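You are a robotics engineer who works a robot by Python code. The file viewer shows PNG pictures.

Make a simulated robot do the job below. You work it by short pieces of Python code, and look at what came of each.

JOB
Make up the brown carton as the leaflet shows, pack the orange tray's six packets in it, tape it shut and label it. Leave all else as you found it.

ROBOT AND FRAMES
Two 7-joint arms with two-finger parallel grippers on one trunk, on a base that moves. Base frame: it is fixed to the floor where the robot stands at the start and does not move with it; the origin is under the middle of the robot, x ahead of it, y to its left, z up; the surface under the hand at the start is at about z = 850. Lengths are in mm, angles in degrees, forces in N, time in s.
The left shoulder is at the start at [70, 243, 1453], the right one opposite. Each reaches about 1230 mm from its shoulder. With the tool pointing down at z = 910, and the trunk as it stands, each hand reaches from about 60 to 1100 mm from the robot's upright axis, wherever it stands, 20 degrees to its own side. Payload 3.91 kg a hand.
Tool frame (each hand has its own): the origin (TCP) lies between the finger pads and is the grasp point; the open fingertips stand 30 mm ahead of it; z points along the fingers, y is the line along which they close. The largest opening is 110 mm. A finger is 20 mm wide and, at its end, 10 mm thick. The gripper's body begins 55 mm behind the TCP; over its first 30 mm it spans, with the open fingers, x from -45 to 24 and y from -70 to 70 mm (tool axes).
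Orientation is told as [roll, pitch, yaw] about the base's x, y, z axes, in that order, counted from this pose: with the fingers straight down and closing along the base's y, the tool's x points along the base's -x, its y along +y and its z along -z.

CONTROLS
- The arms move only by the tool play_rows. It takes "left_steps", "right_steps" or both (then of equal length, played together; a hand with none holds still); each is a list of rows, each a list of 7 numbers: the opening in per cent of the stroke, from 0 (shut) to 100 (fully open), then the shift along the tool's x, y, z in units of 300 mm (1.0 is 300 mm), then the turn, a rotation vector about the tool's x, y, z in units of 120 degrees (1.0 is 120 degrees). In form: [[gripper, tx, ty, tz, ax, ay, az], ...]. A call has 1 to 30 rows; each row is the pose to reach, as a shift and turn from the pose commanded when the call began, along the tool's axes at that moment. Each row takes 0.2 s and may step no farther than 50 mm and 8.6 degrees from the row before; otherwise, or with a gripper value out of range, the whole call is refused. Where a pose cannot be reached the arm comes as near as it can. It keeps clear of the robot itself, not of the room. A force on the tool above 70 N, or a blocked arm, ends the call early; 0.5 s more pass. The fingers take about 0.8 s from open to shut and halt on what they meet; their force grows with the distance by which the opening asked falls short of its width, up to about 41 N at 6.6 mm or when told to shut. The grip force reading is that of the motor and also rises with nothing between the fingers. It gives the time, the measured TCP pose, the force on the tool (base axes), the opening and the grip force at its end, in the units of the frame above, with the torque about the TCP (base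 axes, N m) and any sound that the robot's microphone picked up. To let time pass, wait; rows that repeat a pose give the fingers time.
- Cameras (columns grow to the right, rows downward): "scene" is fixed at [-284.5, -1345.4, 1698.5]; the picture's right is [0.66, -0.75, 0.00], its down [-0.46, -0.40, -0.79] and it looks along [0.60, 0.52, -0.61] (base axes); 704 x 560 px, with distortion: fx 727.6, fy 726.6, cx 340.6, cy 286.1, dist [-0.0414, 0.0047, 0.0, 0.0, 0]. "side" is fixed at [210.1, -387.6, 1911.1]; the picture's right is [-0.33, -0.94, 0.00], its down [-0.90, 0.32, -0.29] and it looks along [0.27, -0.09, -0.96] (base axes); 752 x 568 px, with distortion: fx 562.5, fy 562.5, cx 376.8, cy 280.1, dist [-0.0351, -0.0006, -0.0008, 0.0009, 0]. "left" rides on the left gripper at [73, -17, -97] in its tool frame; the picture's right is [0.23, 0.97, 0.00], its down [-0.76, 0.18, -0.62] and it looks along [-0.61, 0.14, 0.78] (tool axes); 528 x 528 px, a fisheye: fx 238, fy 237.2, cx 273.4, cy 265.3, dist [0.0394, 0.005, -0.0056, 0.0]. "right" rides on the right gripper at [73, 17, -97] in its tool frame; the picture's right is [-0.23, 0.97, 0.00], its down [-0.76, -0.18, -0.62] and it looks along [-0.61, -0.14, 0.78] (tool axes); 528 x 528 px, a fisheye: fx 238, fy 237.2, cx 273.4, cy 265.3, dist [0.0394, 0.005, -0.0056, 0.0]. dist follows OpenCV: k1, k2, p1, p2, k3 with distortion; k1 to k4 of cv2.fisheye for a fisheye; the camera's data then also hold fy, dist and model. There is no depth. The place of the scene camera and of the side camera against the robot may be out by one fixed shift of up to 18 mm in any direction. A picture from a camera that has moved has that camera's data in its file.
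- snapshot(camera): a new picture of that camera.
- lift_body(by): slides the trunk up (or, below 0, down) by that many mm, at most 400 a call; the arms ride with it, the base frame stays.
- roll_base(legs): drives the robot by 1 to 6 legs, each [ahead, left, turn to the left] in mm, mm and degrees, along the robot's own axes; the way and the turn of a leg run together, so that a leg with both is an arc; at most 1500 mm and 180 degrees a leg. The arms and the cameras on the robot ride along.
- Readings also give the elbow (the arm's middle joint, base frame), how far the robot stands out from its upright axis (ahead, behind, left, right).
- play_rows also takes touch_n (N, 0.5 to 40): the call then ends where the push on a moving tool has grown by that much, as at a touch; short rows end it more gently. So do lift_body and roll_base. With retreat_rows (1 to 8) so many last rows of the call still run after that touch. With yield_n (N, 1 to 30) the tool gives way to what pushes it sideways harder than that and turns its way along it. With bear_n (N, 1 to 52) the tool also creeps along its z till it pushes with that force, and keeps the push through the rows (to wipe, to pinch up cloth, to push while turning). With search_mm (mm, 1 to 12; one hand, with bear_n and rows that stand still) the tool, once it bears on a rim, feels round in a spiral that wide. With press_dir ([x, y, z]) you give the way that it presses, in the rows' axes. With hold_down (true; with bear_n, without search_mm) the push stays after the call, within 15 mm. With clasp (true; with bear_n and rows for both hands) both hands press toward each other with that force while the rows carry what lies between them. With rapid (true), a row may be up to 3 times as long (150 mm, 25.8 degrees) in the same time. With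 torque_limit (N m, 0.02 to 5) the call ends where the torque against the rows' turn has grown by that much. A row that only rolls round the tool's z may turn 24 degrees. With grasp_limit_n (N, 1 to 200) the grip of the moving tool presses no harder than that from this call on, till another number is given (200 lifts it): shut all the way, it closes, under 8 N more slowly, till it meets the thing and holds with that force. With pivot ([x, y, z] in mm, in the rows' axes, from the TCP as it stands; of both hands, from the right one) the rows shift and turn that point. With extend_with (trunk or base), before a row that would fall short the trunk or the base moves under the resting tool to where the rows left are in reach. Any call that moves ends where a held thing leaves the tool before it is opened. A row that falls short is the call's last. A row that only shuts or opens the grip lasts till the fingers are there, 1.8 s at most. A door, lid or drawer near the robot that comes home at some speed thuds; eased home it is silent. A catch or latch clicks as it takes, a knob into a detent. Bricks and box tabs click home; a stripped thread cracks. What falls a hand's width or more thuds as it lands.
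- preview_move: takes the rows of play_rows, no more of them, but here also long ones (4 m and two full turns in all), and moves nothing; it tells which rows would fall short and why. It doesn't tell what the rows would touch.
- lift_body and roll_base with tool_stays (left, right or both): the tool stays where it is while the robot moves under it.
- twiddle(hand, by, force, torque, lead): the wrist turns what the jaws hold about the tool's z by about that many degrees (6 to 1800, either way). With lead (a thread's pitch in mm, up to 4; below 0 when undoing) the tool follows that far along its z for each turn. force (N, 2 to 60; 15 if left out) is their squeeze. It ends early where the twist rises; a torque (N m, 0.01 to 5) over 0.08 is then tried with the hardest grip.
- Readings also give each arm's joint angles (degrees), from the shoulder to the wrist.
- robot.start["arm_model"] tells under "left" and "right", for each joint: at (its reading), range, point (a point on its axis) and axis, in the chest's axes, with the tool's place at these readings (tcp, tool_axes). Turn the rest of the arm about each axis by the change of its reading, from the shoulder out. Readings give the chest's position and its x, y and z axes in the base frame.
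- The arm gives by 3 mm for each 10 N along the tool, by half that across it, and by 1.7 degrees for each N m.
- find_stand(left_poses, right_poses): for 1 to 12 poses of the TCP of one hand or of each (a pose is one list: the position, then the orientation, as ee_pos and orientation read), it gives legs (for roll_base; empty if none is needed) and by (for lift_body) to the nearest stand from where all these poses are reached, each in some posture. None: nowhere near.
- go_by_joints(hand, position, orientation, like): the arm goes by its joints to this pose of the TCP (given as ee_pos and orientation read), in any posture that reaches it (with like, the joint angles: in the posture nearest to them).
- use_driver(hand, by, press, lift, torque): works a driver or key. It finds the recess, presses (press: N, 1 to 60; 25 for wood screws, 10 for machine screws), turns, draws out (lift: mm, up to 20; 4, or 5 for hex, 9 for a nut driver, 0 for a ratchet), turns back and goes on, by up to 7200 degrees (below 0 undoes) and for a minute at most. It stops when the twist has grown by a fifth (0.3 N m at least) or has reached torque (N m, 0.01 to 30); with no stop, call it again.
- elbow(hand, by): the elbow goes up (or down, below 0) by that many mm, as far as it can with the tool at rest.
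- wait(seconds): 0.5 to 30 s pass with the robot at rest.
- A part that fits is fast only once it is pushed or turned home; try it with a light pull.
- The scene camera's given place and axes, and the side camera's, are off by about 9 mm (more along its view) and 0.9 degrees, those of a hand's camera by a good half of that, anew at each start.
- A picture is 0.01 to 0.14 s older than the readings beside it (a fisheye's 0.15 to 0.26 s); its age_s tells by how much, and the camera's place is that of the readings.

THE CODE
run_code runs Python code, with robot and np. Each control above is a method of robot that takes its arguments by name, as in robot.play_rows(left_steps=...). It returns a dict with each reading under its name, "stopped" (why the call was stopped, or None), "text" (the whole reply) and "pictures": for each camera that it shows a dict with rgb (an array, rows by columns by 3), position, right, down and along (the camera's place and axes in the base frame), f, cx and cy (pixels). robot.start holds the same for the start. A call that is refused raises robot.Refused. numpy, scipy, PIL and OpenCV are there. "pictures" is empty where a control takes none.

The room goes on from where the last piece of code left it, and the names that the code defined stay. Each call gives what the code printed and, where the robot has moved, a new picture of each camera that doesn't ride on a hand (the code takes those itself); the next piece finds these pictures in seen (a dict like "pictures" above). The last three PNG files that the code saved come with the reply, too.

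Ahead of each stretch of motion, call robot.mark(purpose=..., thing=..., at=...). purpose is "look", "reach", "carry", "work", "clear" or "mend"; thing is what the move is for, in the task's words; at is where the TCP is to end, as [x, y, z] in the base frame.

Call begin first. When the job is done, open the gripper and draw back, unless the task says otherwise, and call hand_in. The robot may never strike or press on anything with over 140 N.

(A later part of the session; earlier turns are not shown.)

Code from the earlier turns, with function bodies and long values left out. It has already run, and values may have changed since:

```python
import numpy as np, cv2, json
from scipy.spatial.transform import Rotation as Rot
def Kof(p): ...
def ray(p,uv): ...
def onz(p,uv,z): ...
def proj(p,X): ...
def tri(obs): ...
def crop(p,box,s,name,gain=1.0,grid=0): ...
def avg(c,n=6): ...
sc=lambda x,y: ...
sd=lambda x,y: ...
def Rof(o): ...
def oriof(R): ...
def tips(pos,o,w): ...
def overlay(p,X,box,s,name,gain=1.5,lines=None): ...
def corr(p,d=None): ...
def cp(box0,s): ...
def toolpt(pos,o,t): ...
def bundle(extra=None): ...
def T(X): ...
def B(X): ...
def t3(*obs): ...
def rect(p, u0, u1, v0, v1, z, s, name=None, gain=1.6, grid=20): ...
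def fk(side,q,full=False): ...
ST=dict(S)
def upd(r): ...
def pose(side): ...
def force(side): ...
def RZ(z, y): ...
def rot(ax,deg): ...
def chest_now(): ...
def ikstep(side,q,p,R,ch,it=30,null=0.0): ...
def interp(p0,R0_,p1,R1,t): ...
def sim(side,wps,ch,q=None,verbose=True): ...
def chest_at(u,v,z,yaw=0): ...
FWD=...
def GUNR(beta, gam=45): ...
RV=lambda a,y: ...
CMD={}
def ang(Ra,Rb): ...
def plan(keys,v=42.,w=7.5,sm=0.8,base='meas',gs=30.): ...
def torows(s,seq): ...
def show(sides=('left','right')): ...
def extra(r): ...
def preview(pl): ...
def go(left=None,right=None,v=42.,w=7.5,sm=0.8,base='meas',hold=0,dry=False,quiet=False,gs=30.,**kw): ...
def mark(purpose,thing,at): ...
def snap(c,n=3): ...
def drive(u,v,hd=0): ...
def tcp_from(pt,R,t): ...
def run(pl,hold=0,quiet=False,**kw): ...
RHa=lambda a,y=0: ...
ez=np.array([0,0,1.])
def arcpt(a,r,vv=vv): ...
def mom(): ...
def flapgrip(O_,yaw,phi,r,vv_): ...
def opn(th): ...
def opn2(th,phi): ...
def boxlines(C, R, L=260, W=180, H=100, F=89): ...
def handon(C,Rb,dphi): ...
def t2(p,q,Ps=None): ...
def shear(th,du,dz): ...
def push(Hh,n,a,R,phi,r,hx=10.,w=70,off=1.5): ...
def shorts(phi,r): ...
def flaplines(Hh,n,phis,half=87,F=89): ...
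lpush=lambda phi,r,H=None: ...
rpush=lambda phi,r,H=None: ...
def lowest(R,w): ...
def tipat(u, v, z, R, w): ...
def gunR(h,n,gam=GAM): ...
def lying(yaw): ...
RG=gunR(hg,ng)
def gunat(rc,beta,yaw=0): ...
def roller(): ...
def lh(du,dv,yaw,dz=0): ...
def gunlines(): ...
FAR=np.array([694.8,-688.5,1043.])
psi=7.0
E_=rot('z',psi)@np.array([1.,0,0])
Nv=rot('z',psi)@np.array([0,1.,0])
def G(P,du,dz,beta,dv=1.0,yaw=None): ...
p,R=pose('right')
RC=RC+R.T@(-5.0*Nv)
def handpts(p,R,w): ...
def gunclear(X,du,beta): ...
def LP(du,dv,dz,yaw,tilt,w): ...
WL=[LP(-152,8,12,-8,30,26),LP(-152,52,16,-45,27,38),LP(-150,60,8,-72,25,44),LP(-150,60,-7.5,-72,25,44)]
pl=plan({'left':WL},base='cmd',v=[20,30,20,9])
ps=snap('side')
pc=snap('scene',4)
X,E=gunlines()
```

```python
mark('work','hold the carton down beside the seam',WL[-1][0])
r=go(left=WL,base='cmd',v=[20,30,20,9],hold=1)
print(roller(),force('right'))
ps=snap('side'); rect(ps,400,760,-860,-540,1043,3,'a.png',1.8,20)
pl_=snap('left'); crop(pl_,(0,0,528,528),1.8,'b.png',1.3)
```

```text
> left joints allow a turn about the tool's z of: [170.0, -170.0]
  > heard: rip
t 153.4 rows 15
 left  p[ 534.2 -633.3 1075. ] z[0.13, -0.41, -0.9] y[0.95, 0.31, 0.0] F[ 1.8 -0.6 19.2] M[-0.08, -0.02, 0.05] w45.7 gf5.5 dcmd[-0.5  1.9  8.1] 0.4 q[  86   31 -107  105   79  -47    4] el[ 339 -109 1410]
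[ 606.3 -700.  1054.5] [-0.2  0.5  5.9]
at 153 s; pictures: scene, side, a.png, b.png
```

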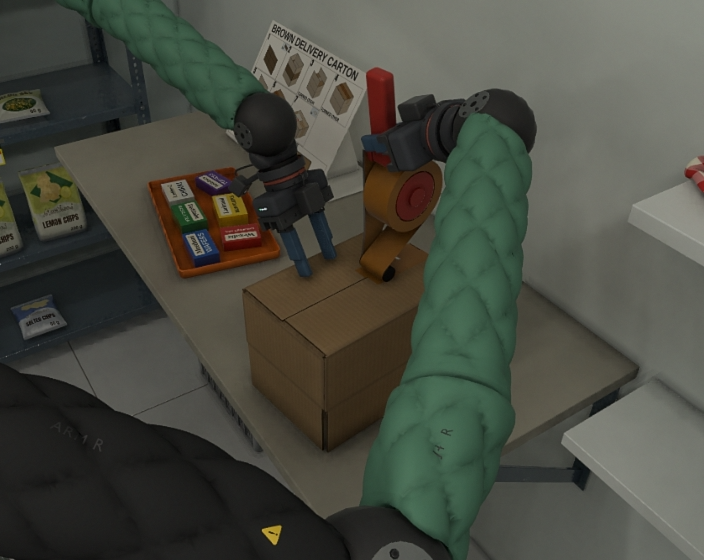

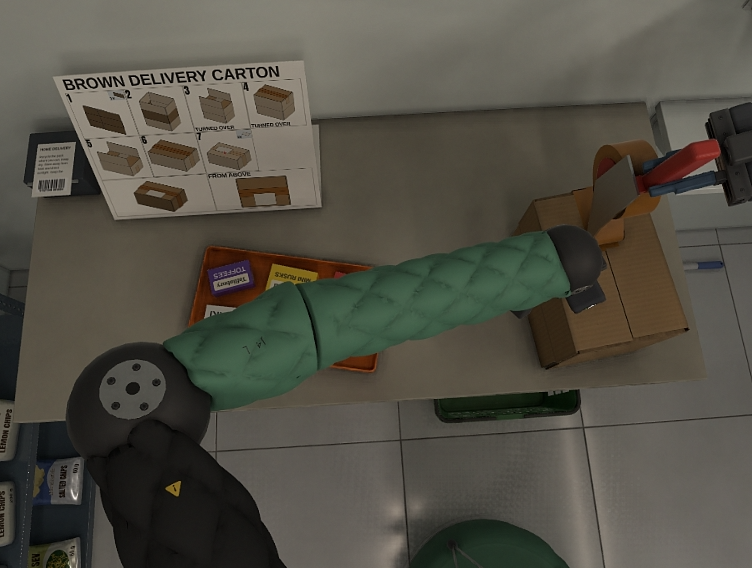

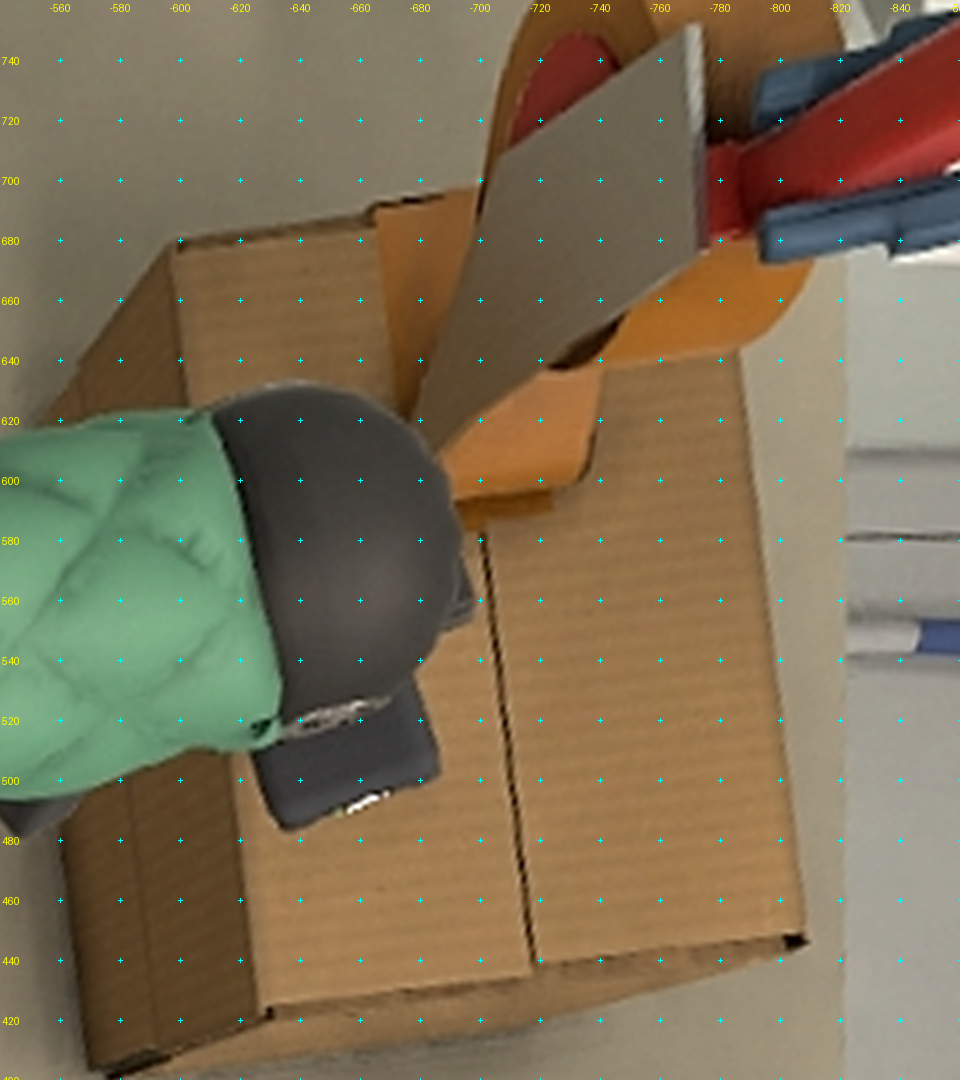

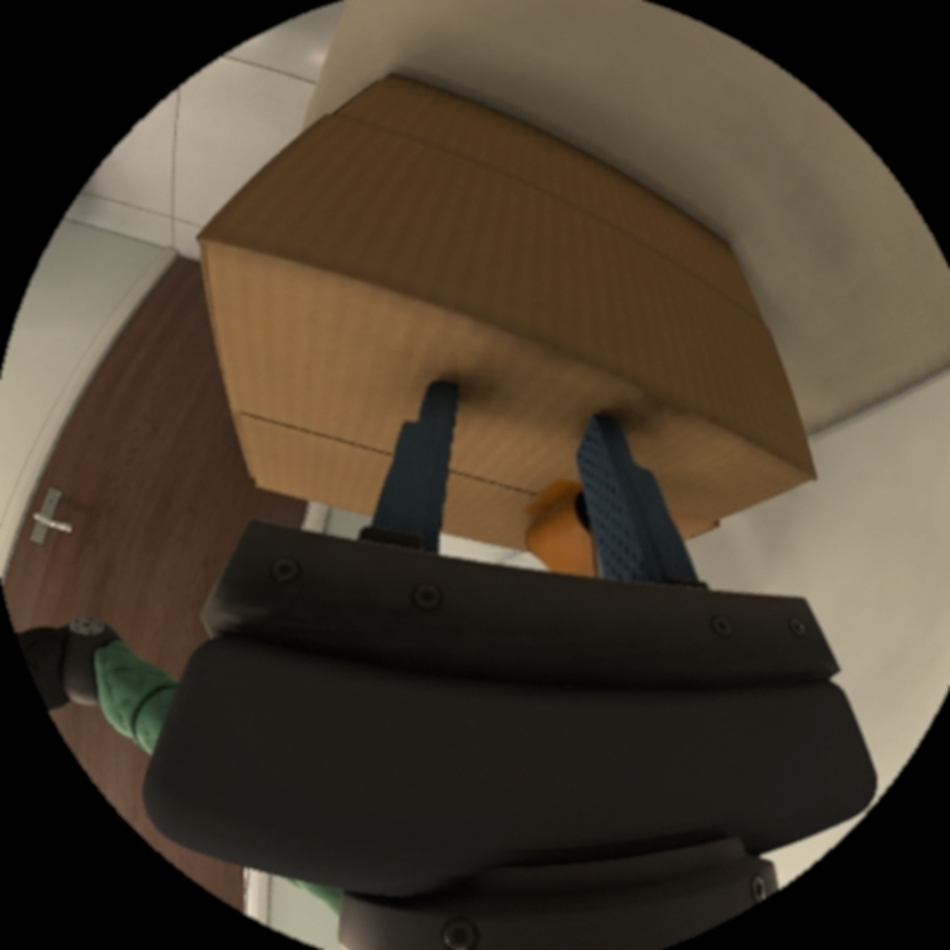

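```python
NEAR=np.array([434.8,-718.2,1041.6]); 
def GF(P,du,dz,beta,Fu,Fz,dv=0.5,yaw=None):
    rc=P+du*E_+dz*ez+dv*Nv; p,R,_=gunat(rc,beta,psi if yaw is None else yaw)
    F=Fu*E_+Fz*ez; n=-R[:,1]; h=np.cross(R@(RG.T@ez),n); com=rc+110*h+40*n
    M=(np.cross(rc-p,F)+np.cross(com-p,-4*ez))/1000
    return (p-0.22*F,Rot.from_rotvec(-np.radians(2.0)*M).as_matrix()@R,0)
c45=12.5*np.sqrt(.5)
WR=[GF(NEAR,110,12.5,72,0,9),GF(NEAR,35,12.5,56,0,9),GF(NEAR,1,12.5,44,0,8),GF(NEAR,-c45+1,c45-1.5,38,-4.5,5),GF(NEAR,-12.5,-4,33,-6.5,0.5),GF(NEAR,-12.5,-54,28,-6.5,0)]
go(right=WR,base='cmd',dry=True,v=[22,22,16,10,10,12],w=4,sm=0.5)
mark('work','tape on the carton bottom',WR[-1][0])
r=go(right=WR,base='cmd',v=[24,24,20,14,14,14],w=4,sm=0.5)
print(roller(), (roller()-NEAR)@E_, (roller()-NEAR)@Nv); show(('left',))
ps=snap('side'); rect(ps,340,760,-860,-540,1043,2.6,'a.png',1.8,20)
pc=snap('scene',4); X,E=gunlines(); overlay(pc,X,(150,150,480,460),3.2,'b.png',1.5,E)
pl_=snap('left'); pr=snap('right'); crop(np.hstack([pl_['rgb'],pr['rgb']]),(0,0,1056,528),1.4,'c.png',1.3)
```

```text
preview 29 rows: every row is in reach
  > right joints allow a turn about the tool's z of: [350.0, -50.0]
  > heard: rip, rip, rip, rip
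t 158.5 rows 24
 right p[ 256.7 -743.  1117.5] z[0.28, 0.95, -0.15] y[-0.36, -0.04, -0.93] F[-2.2  1.5  9.6] M[0.37, -2.16, 0.23] w27.7 gf40.8 dcmd[-1.9  0.4  5.6] 4.1 q[  -1   64  -35  137  115  -18 -141] el[  -93 -1324  1198]
[ 434.6 -716.3 1012.7] -0.011987971942919716 1.8733125760895843
 left  p[ 533.8 -633.3 1074.9] z[0.13, -0.41, -0.9] y[0.95, 0.31, 0.0] F[ 1.2 -0.4 19. ] M[-0.09, 0.03, 0.06] w44.7 gf2.5 dcmd[-0.9  1.9  8. ] 0.3 q[  86   30 -107  104   80  -47    3] el[ 339 -111 1406]
at 159 s; pictures: scene, side, a.png, b.png, c.png
```

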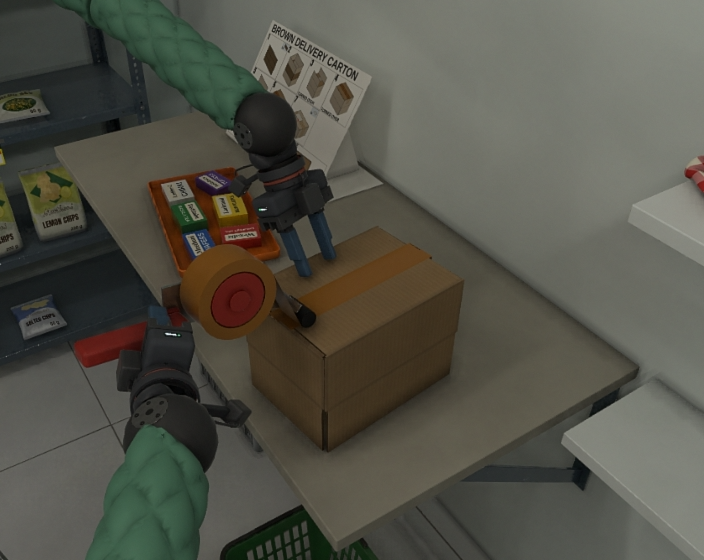

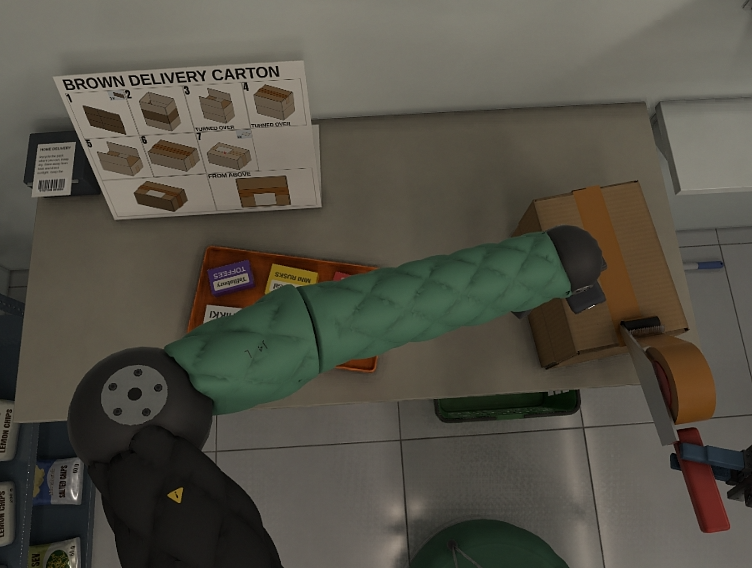

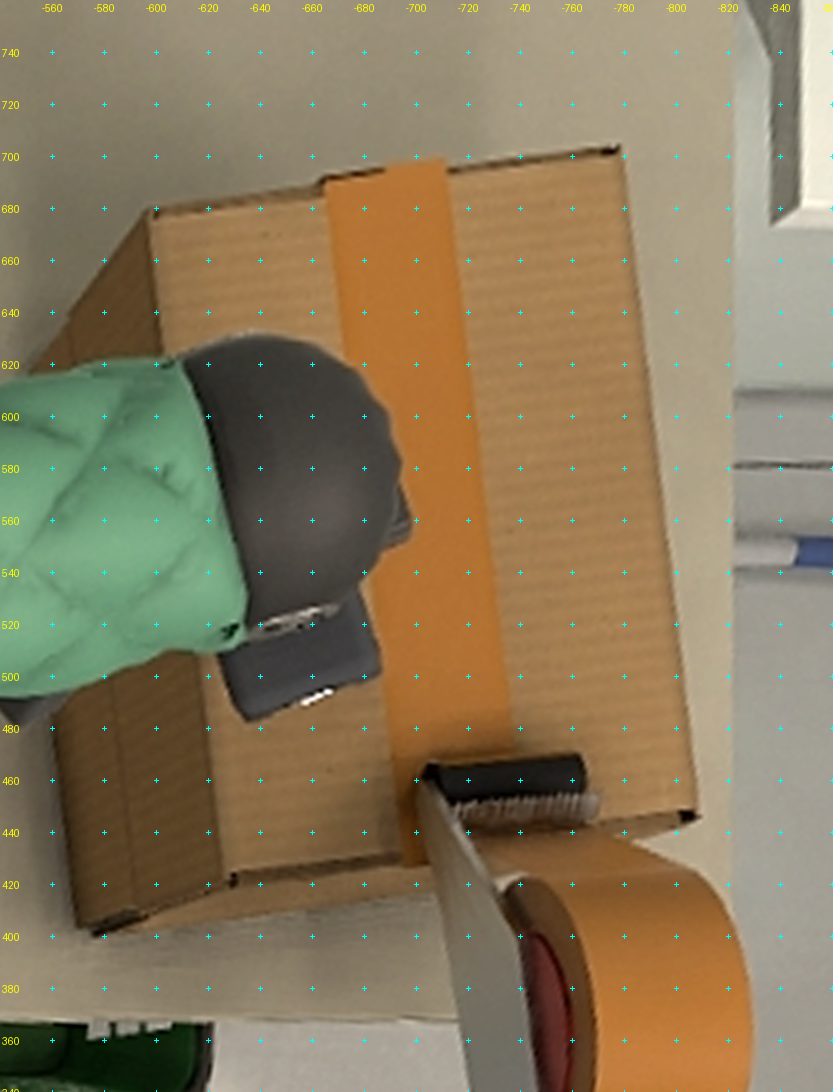

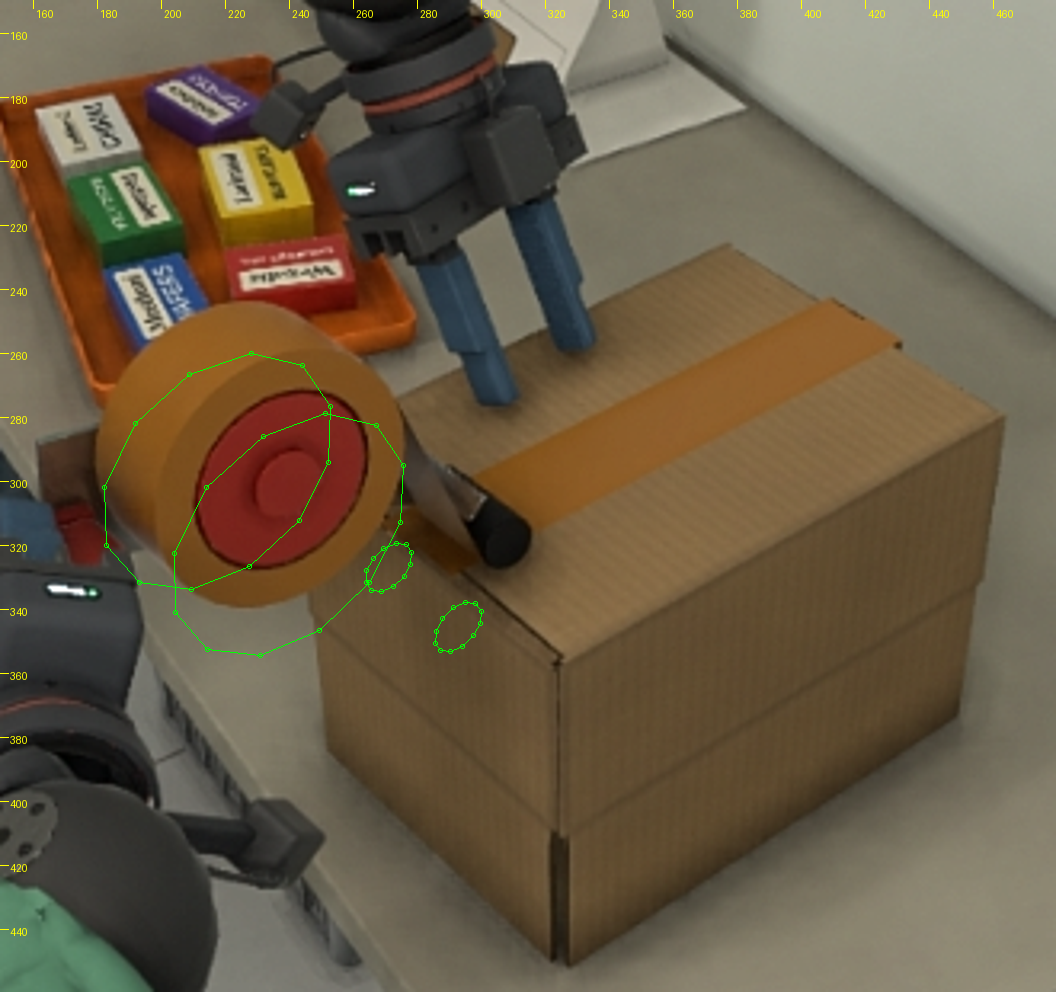

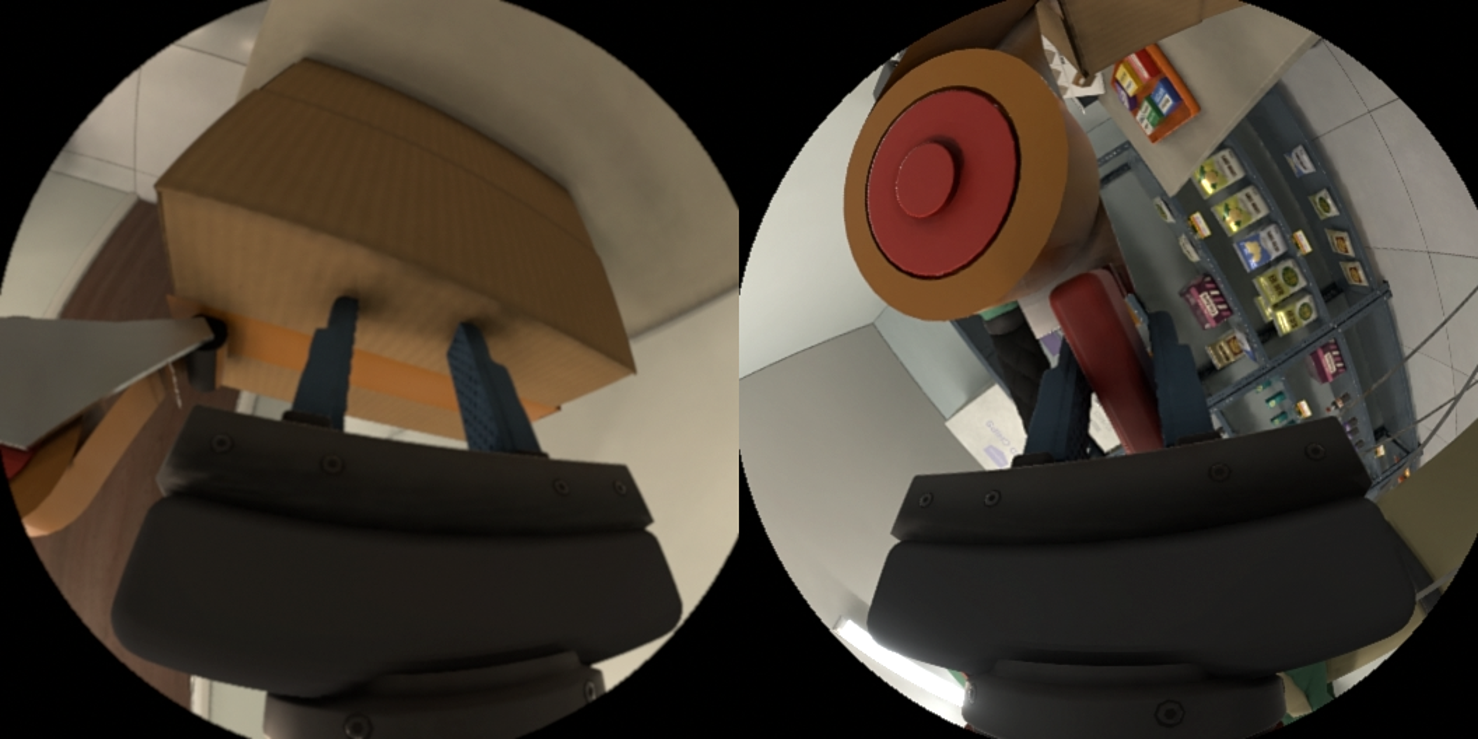

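```python
W=GF(NEAR,10,12.5,26,0,4)
mark('mend','tape gun pried at the near edge',W[0])
r=go(right=[W],base='cmd',v=12,w=3,sm=0.6,hold=1)
print(roller(), (roller()-NEAR)@E_, (roller()-NEAR)@Nv); show(('left',))
ps=snap('side',5); pc=snap('scene',5); X,E=gunlines(); overlay(pc,X,(130,220,350,400),5,'b.png',1.5,E); overlay(ps,X,(600,290,752,480),6,'a.png',1.6,E)
pl_=snap('left'); pr=snap('right'); crop(np.hstack([pl_['rgb'],pr['rgb']]),(0,0,1056,528),1.4,'c.png',1.3)
```

```text
> right joints allow a turn about the tool's z of: [340.0, -60.0]
t 160.6 rows 8
 right p[ 273.8 -741.8 1173.3] z[0.27, 0.94, -0.19] y[-0.44, -0.06, -0.89] F[ 0.1 -0.1 -0.6] M[-0.01, -0.26, -0.04] w22.3 gf36.8 dcmd[-1.5 -0.5  1.7] 0.2 q[  11   69  -42  140  108  -15 -121] el[  -48 -1342  1249]
[ 442.  -717.7 1053. ] 7.183860385361118 -0.38420667024674243
 left  p[ 533.9 -633.4 1075. ] z[0.13, -0.41, -0.9] y[0.95, 0.31, -0.0] F[ 1.   0.6 19. ] M[-0.09, 0.0, 0.08] w44.7 gf2.3 dcmd[-0.8  1.8  8.1] 0.3 q[  86   31 -107  104   79  -47    3] el[ 335 -108 1408]
at 161 s; pictures: scene, side, b.png, a.png, c.png
```

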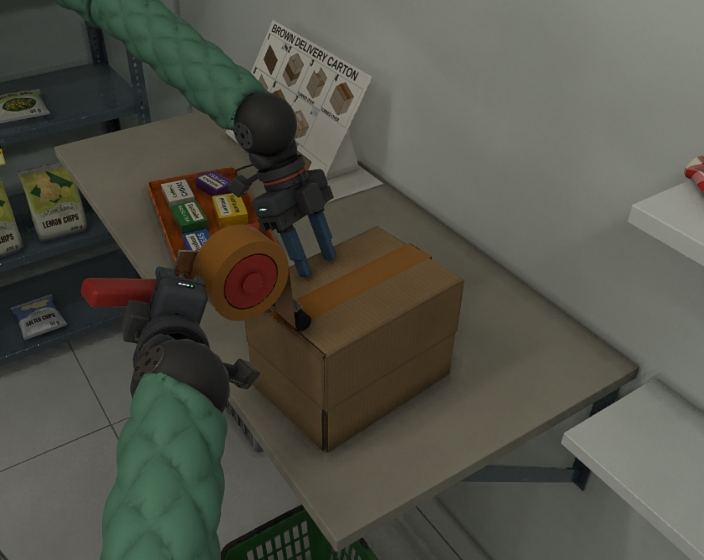

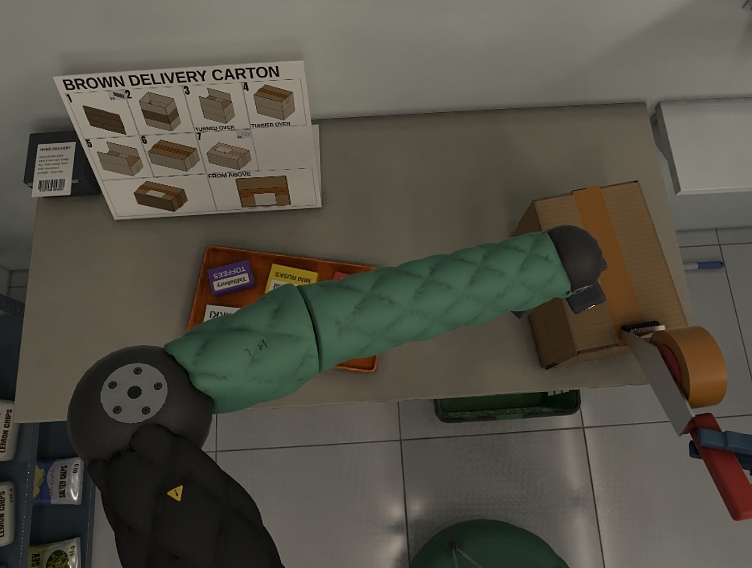

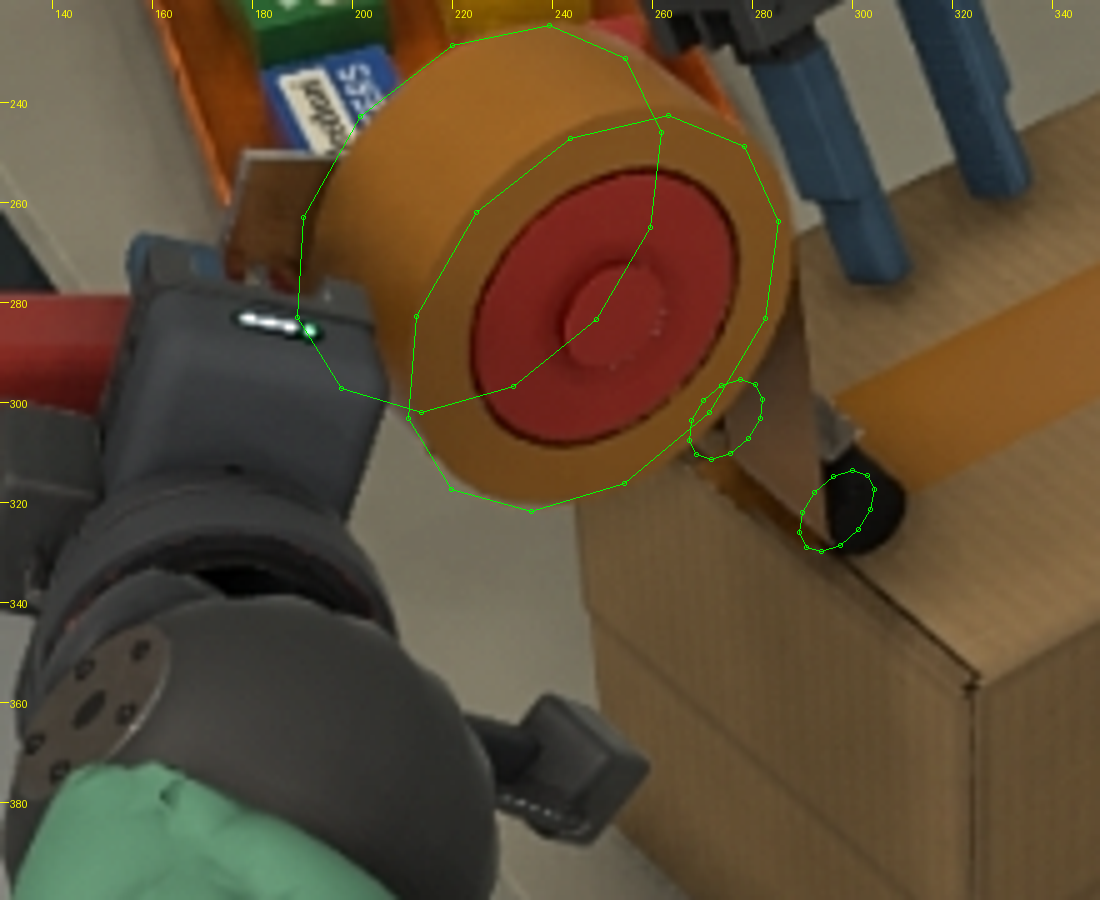

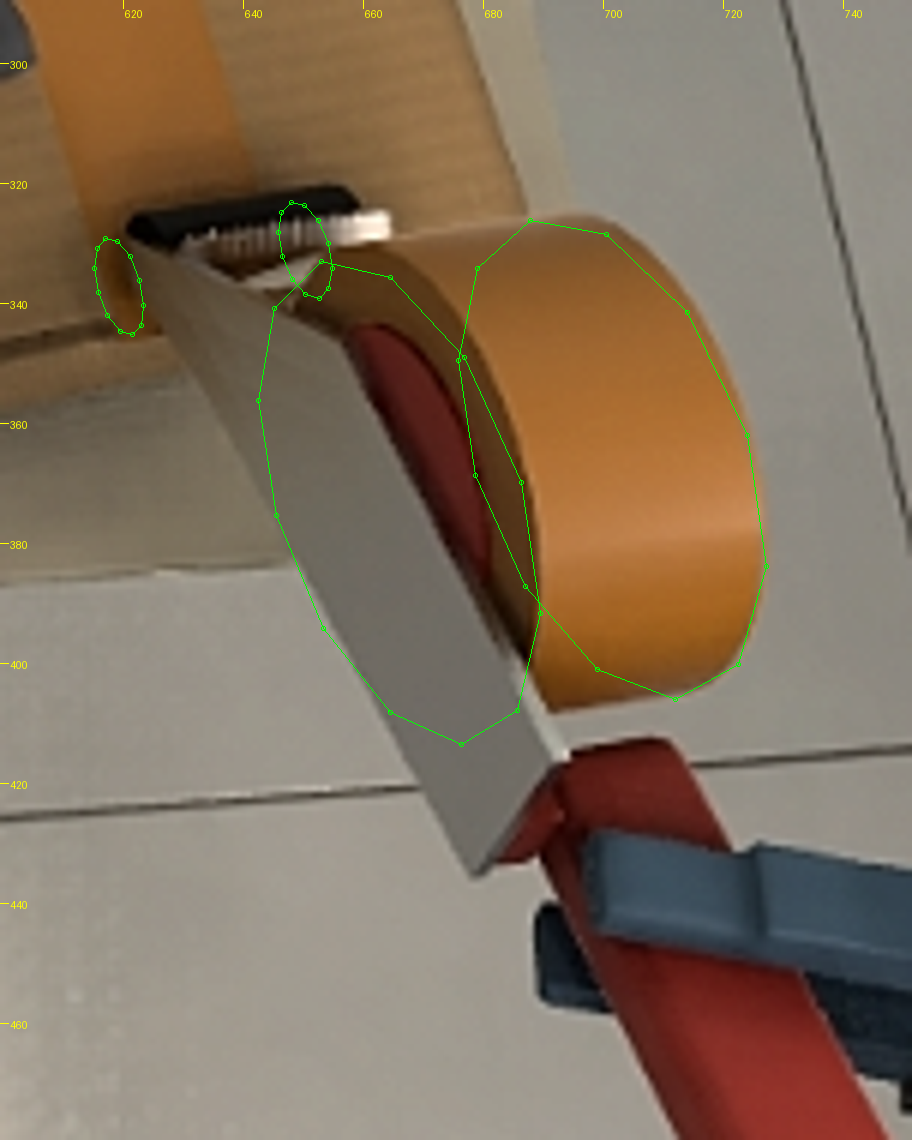

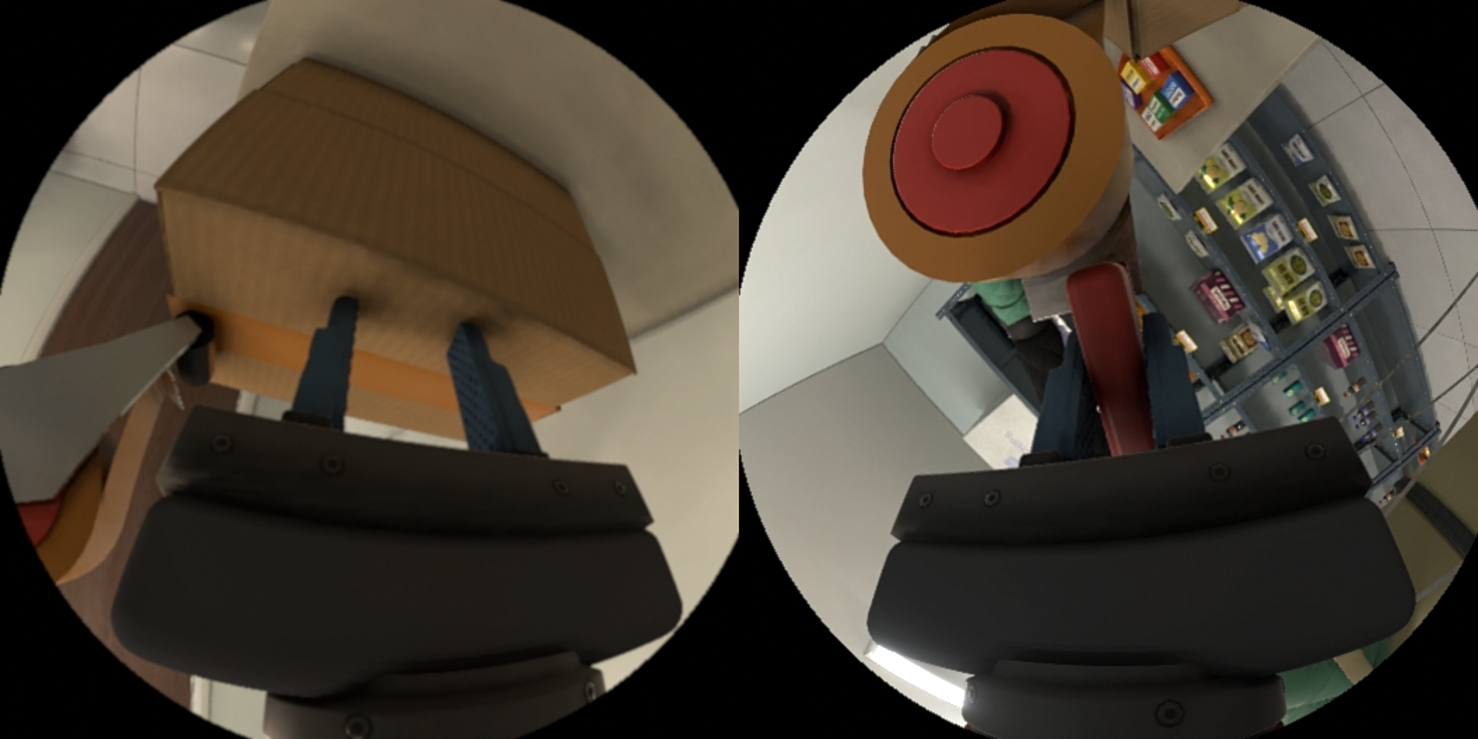

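```python
from scipy.optimize import least_squares
# gun axes in the tool frame: columns a (toward hand), h, n
_n=np.array([0,-1.,0]); _a=RG.T@ez; _h=np.cross(_a,_n); GA=np.stack([_a,_h,_n],1); print(GA.round(3),RC)
def gunpts(RC_,GA_,loc):
    p,R=pose('right'); return B(p+(RC_+np.array(loc,float)@GA_.T)@R.T)
def moved(x):
    Q=Rot.from_rotvec(np.radians([x[3],x[0],x[4]])).as_matrix(); return Q@RC+np.array([x[1],0,x[2]]),Q@GA
obs=[(pc,(25,0,0),(6.0,0.4)),(ps,(25,0,0),(5.8,-2.8)),(ps,(-25,0,0),(5.5,-4.3)),(pc,(25,105,58),(2.8,-0.8)),(ps,(25,105,58),(0.3,-0.8))]
def res(x):
    a,b=moved(x); o=[]
    for p_,l,d in obs: o+=list(proj(p_,gunpts(a,b,[l]))[0]-proj(p_,gunpts(RC,GA,[l]))[0]-np.array(d))
    return np.r_[o,x[1]*0.1,x[2]*0.1,x[3]*1.0,x[4]*1.0]
s=least_squares(res,np.zeros(5)); print(s.x.round(2),s.fun.round(1))
RCn,GAn=moved(s.x); print(RCn)
def gunlines(RC_=None,GA_=None):
    RC_=RC if RC_ is None else RC_; GA_=GA if GA_ is None else GA_; L=[];E=[]
    for s_ in(-25,25):
        for c,r_ in(((0,0),12.5),((105,58),54)):
            k=len(L); L+=[(s_,c[0]+r_*np.cos(t),c[1]+r_*np.sin(t)) for t in np.linspace(0,2*np.pi,12,endpoint=False)]; E+=[(k+i,k+(i+1)%12) for i in range(12)]
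    k=len(L); L+=[(-25,11.5,24.5),(25,11.5,24.5)]; E+=[(k,k+1)]
    return gunpts(RC_,GA_,L),E
X,E=gunlines(RCn,GAn); overlay(pc,X,(130,220,350,400),5,'b.png',1.5,E); overlay(ps,X,(600,290,752,480),6,'a.png',1.6,E); overlay(pl_,X,(0,180,220,440),4.5,'c.png',1.6,E)
p,R=pose('right'); print(p+R@RCn,(p+R@RCn-NEAR)@E_,(p+R@RCn-NEAR)@Nv,(R@GAn).round(3))
```

```text
[[ 0.4 -0.9  0. ]
 [ 0.  -0.  -1. ]
 [-0.9 -0.4  0. ]] [184.8  31.4  90.6]
[ 3.8  0.6  5.7 -0.1 -1. ] [-0.2  0.9 -0.1 -0.4 -0.8 -0.4 -1.   0.2  0.8 -0.7  0.1  0.6 -0.1 -1. ]
[191.5  28.3  83.7]
[ 447.3 -726.3 1054.4] 11.401241594765944 -9.5131291923777 [[ 0.1 -0.9  0.4]
 [-1.  -0.   0.1]
 [ 0.   0.4  0.9]]
at 161 s; pictures: b.png, a.png, c.png
```

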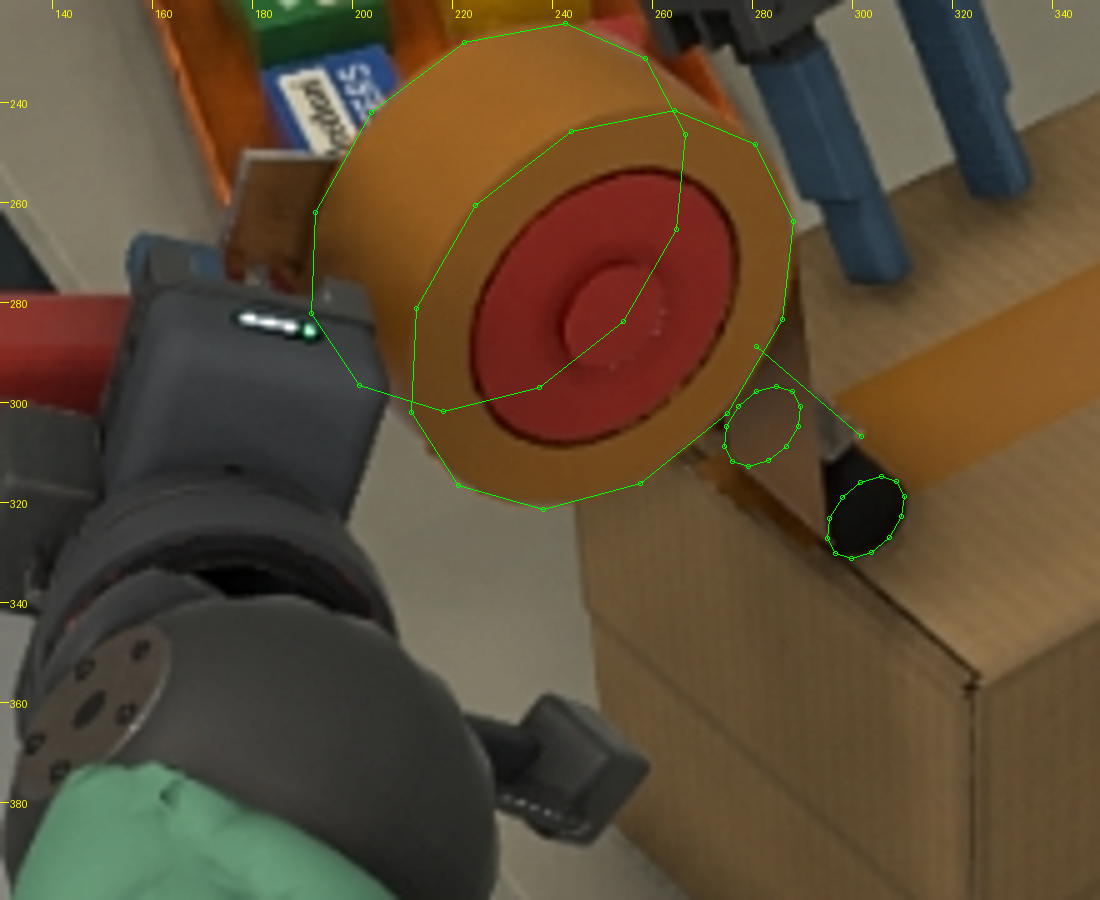

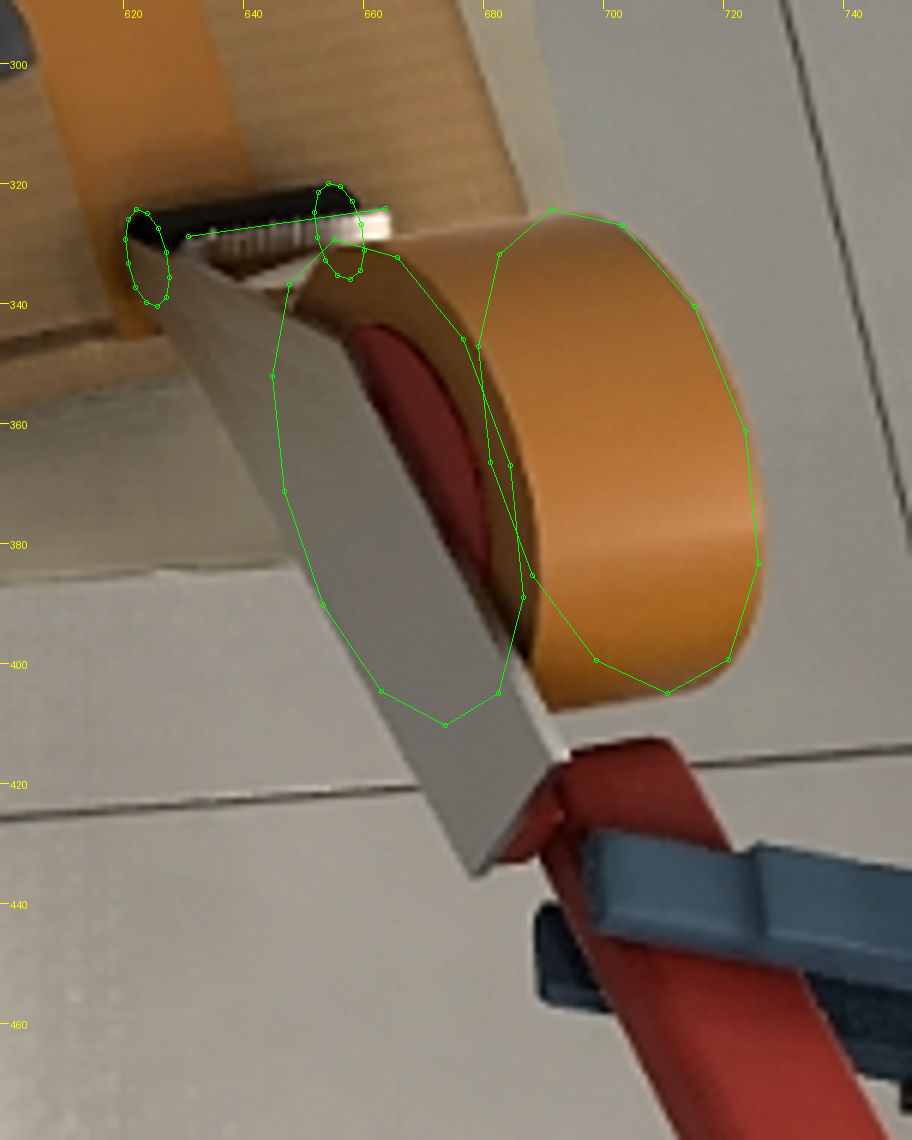

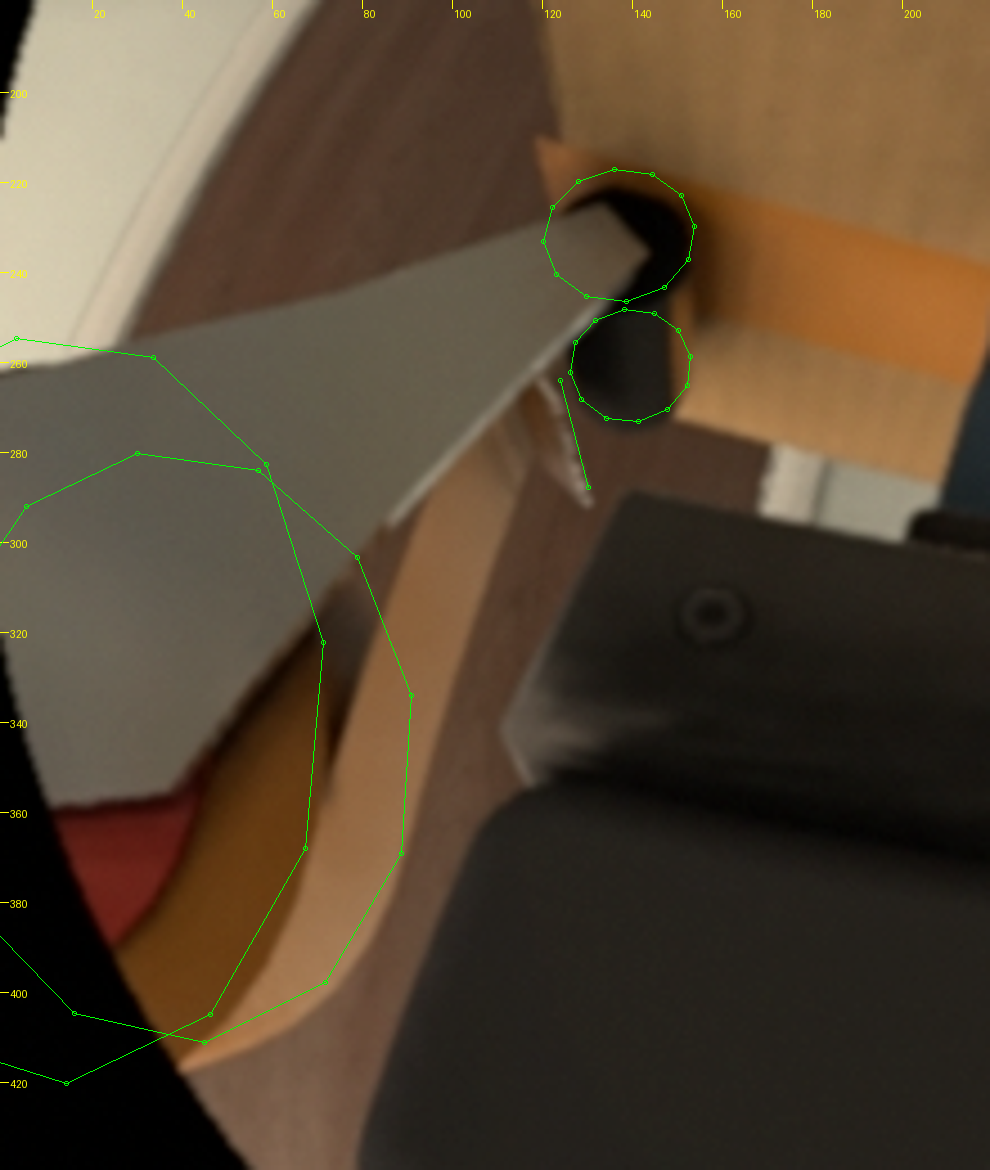

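```python
RC,GA=RCn,GAn
def gunR2(h,n): return np.stack([np.cross(n,h),h,n],1)@GA.T
def gunat(rc,beta,yaw=0):
    e=rot('z',yaw); b=np.radians(beta); h=e@np.array([-np.cos(b),0,np.sin(b)]); n=e@np.array([np.sin(b),0,np.cos(b)]); R=gunR2(h,n)
    return (np.array(rc,float)-R@RC,R,0)
def GF(P,du,dz,beta,Fu=0,Fz=0,dv=0.,yaw=None):
    rc=P+du*E_+dz*ez+dv*Nv; p,R,_=gunat(rc,beta,psi if yaw is None else yaw)
    F=Fu*E_+Fz*ez; com=rc+R@GA@np.array([0,110,40.])
    M=(np.cross(rc-p,F)+np.cross(com-p,-4*ez))/1000
    return (p-0.2*F,Rot.from_rotvec(-np.radians(1.9)*M).as_matrix()@R,0)
def rshow(P): 
    d=roller()-P; print('roller',roller(),'du %.1f dv %.1f dz %.1f'%(d@E_,d@Nv,d[2]),'F',force('right'),'w',ST['right_grip_width'])
NEAR=np.array([432.5,-718.5,1041.6])
print(np.linalg.det(gunat([0,0,0],26)[1])); rshow(NEAR)
WR=[GF(NEAR,0,10.5,26,dv=-8),GF(NEAR,-6.5,10,26,dv=-5),GF(NEAR,-11.5,6,26,dv=-2),GF(NEAR,-12.5,0,26,dv=0,yaw=7.7),GF(NEAR,-11,-8,26,dv=0,yaw=7.7)]
print(WR[0][0]-CMD['right'][0])
mark('work','tape on the carton bottom',GF(NEAR,-12.5,-54,26)[0])
r=go(right=WR,base='cmd',v=7,w=3,sm=0.2)
rshow(NEAR)
pl_=snap('left'); X,E=gunlines(); overlay(pl_,X,(0,130,220,400),4.,'c.png',1.6,E)
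pc=snap('scene',4); overlay(pc,X,(130,220,350,420),5,'b.png',1.5,E)
```

```text
1.0
roller [ 447.3 -726.3 1054.4] du 13.7 dv -9.5 dz 12.8 F [ 0.1 -0.1 -0.6] w 22.3
[-12.9 -15.3   0. ]
  > right joints allow a turn about the tool's z of: [350.0, -50.0]
t 162.6 rows 8
 right p[ 249.1 -752.7 1152.5] z[0.2, 0.97, -0.15] y[-0.45, -0.05, -0.89] F[-0.4  0.5 -4.4] M[-0.09, 0.36, 0.02] w21.8 gf35.3 dcmd[-1.7 -0.6 -0.7] 0.6 q[  -1   67  -32  139  122  -22 -138] el[  -87 -1339  1228]
roller [ 420.1 -720.1 1033.4] du -12.5 dv -0.1 dz -8.2 F [-0.4  0.5 -4.4] w 21.8
at 163 s; pictures: scene, side, c.png, b.png
```

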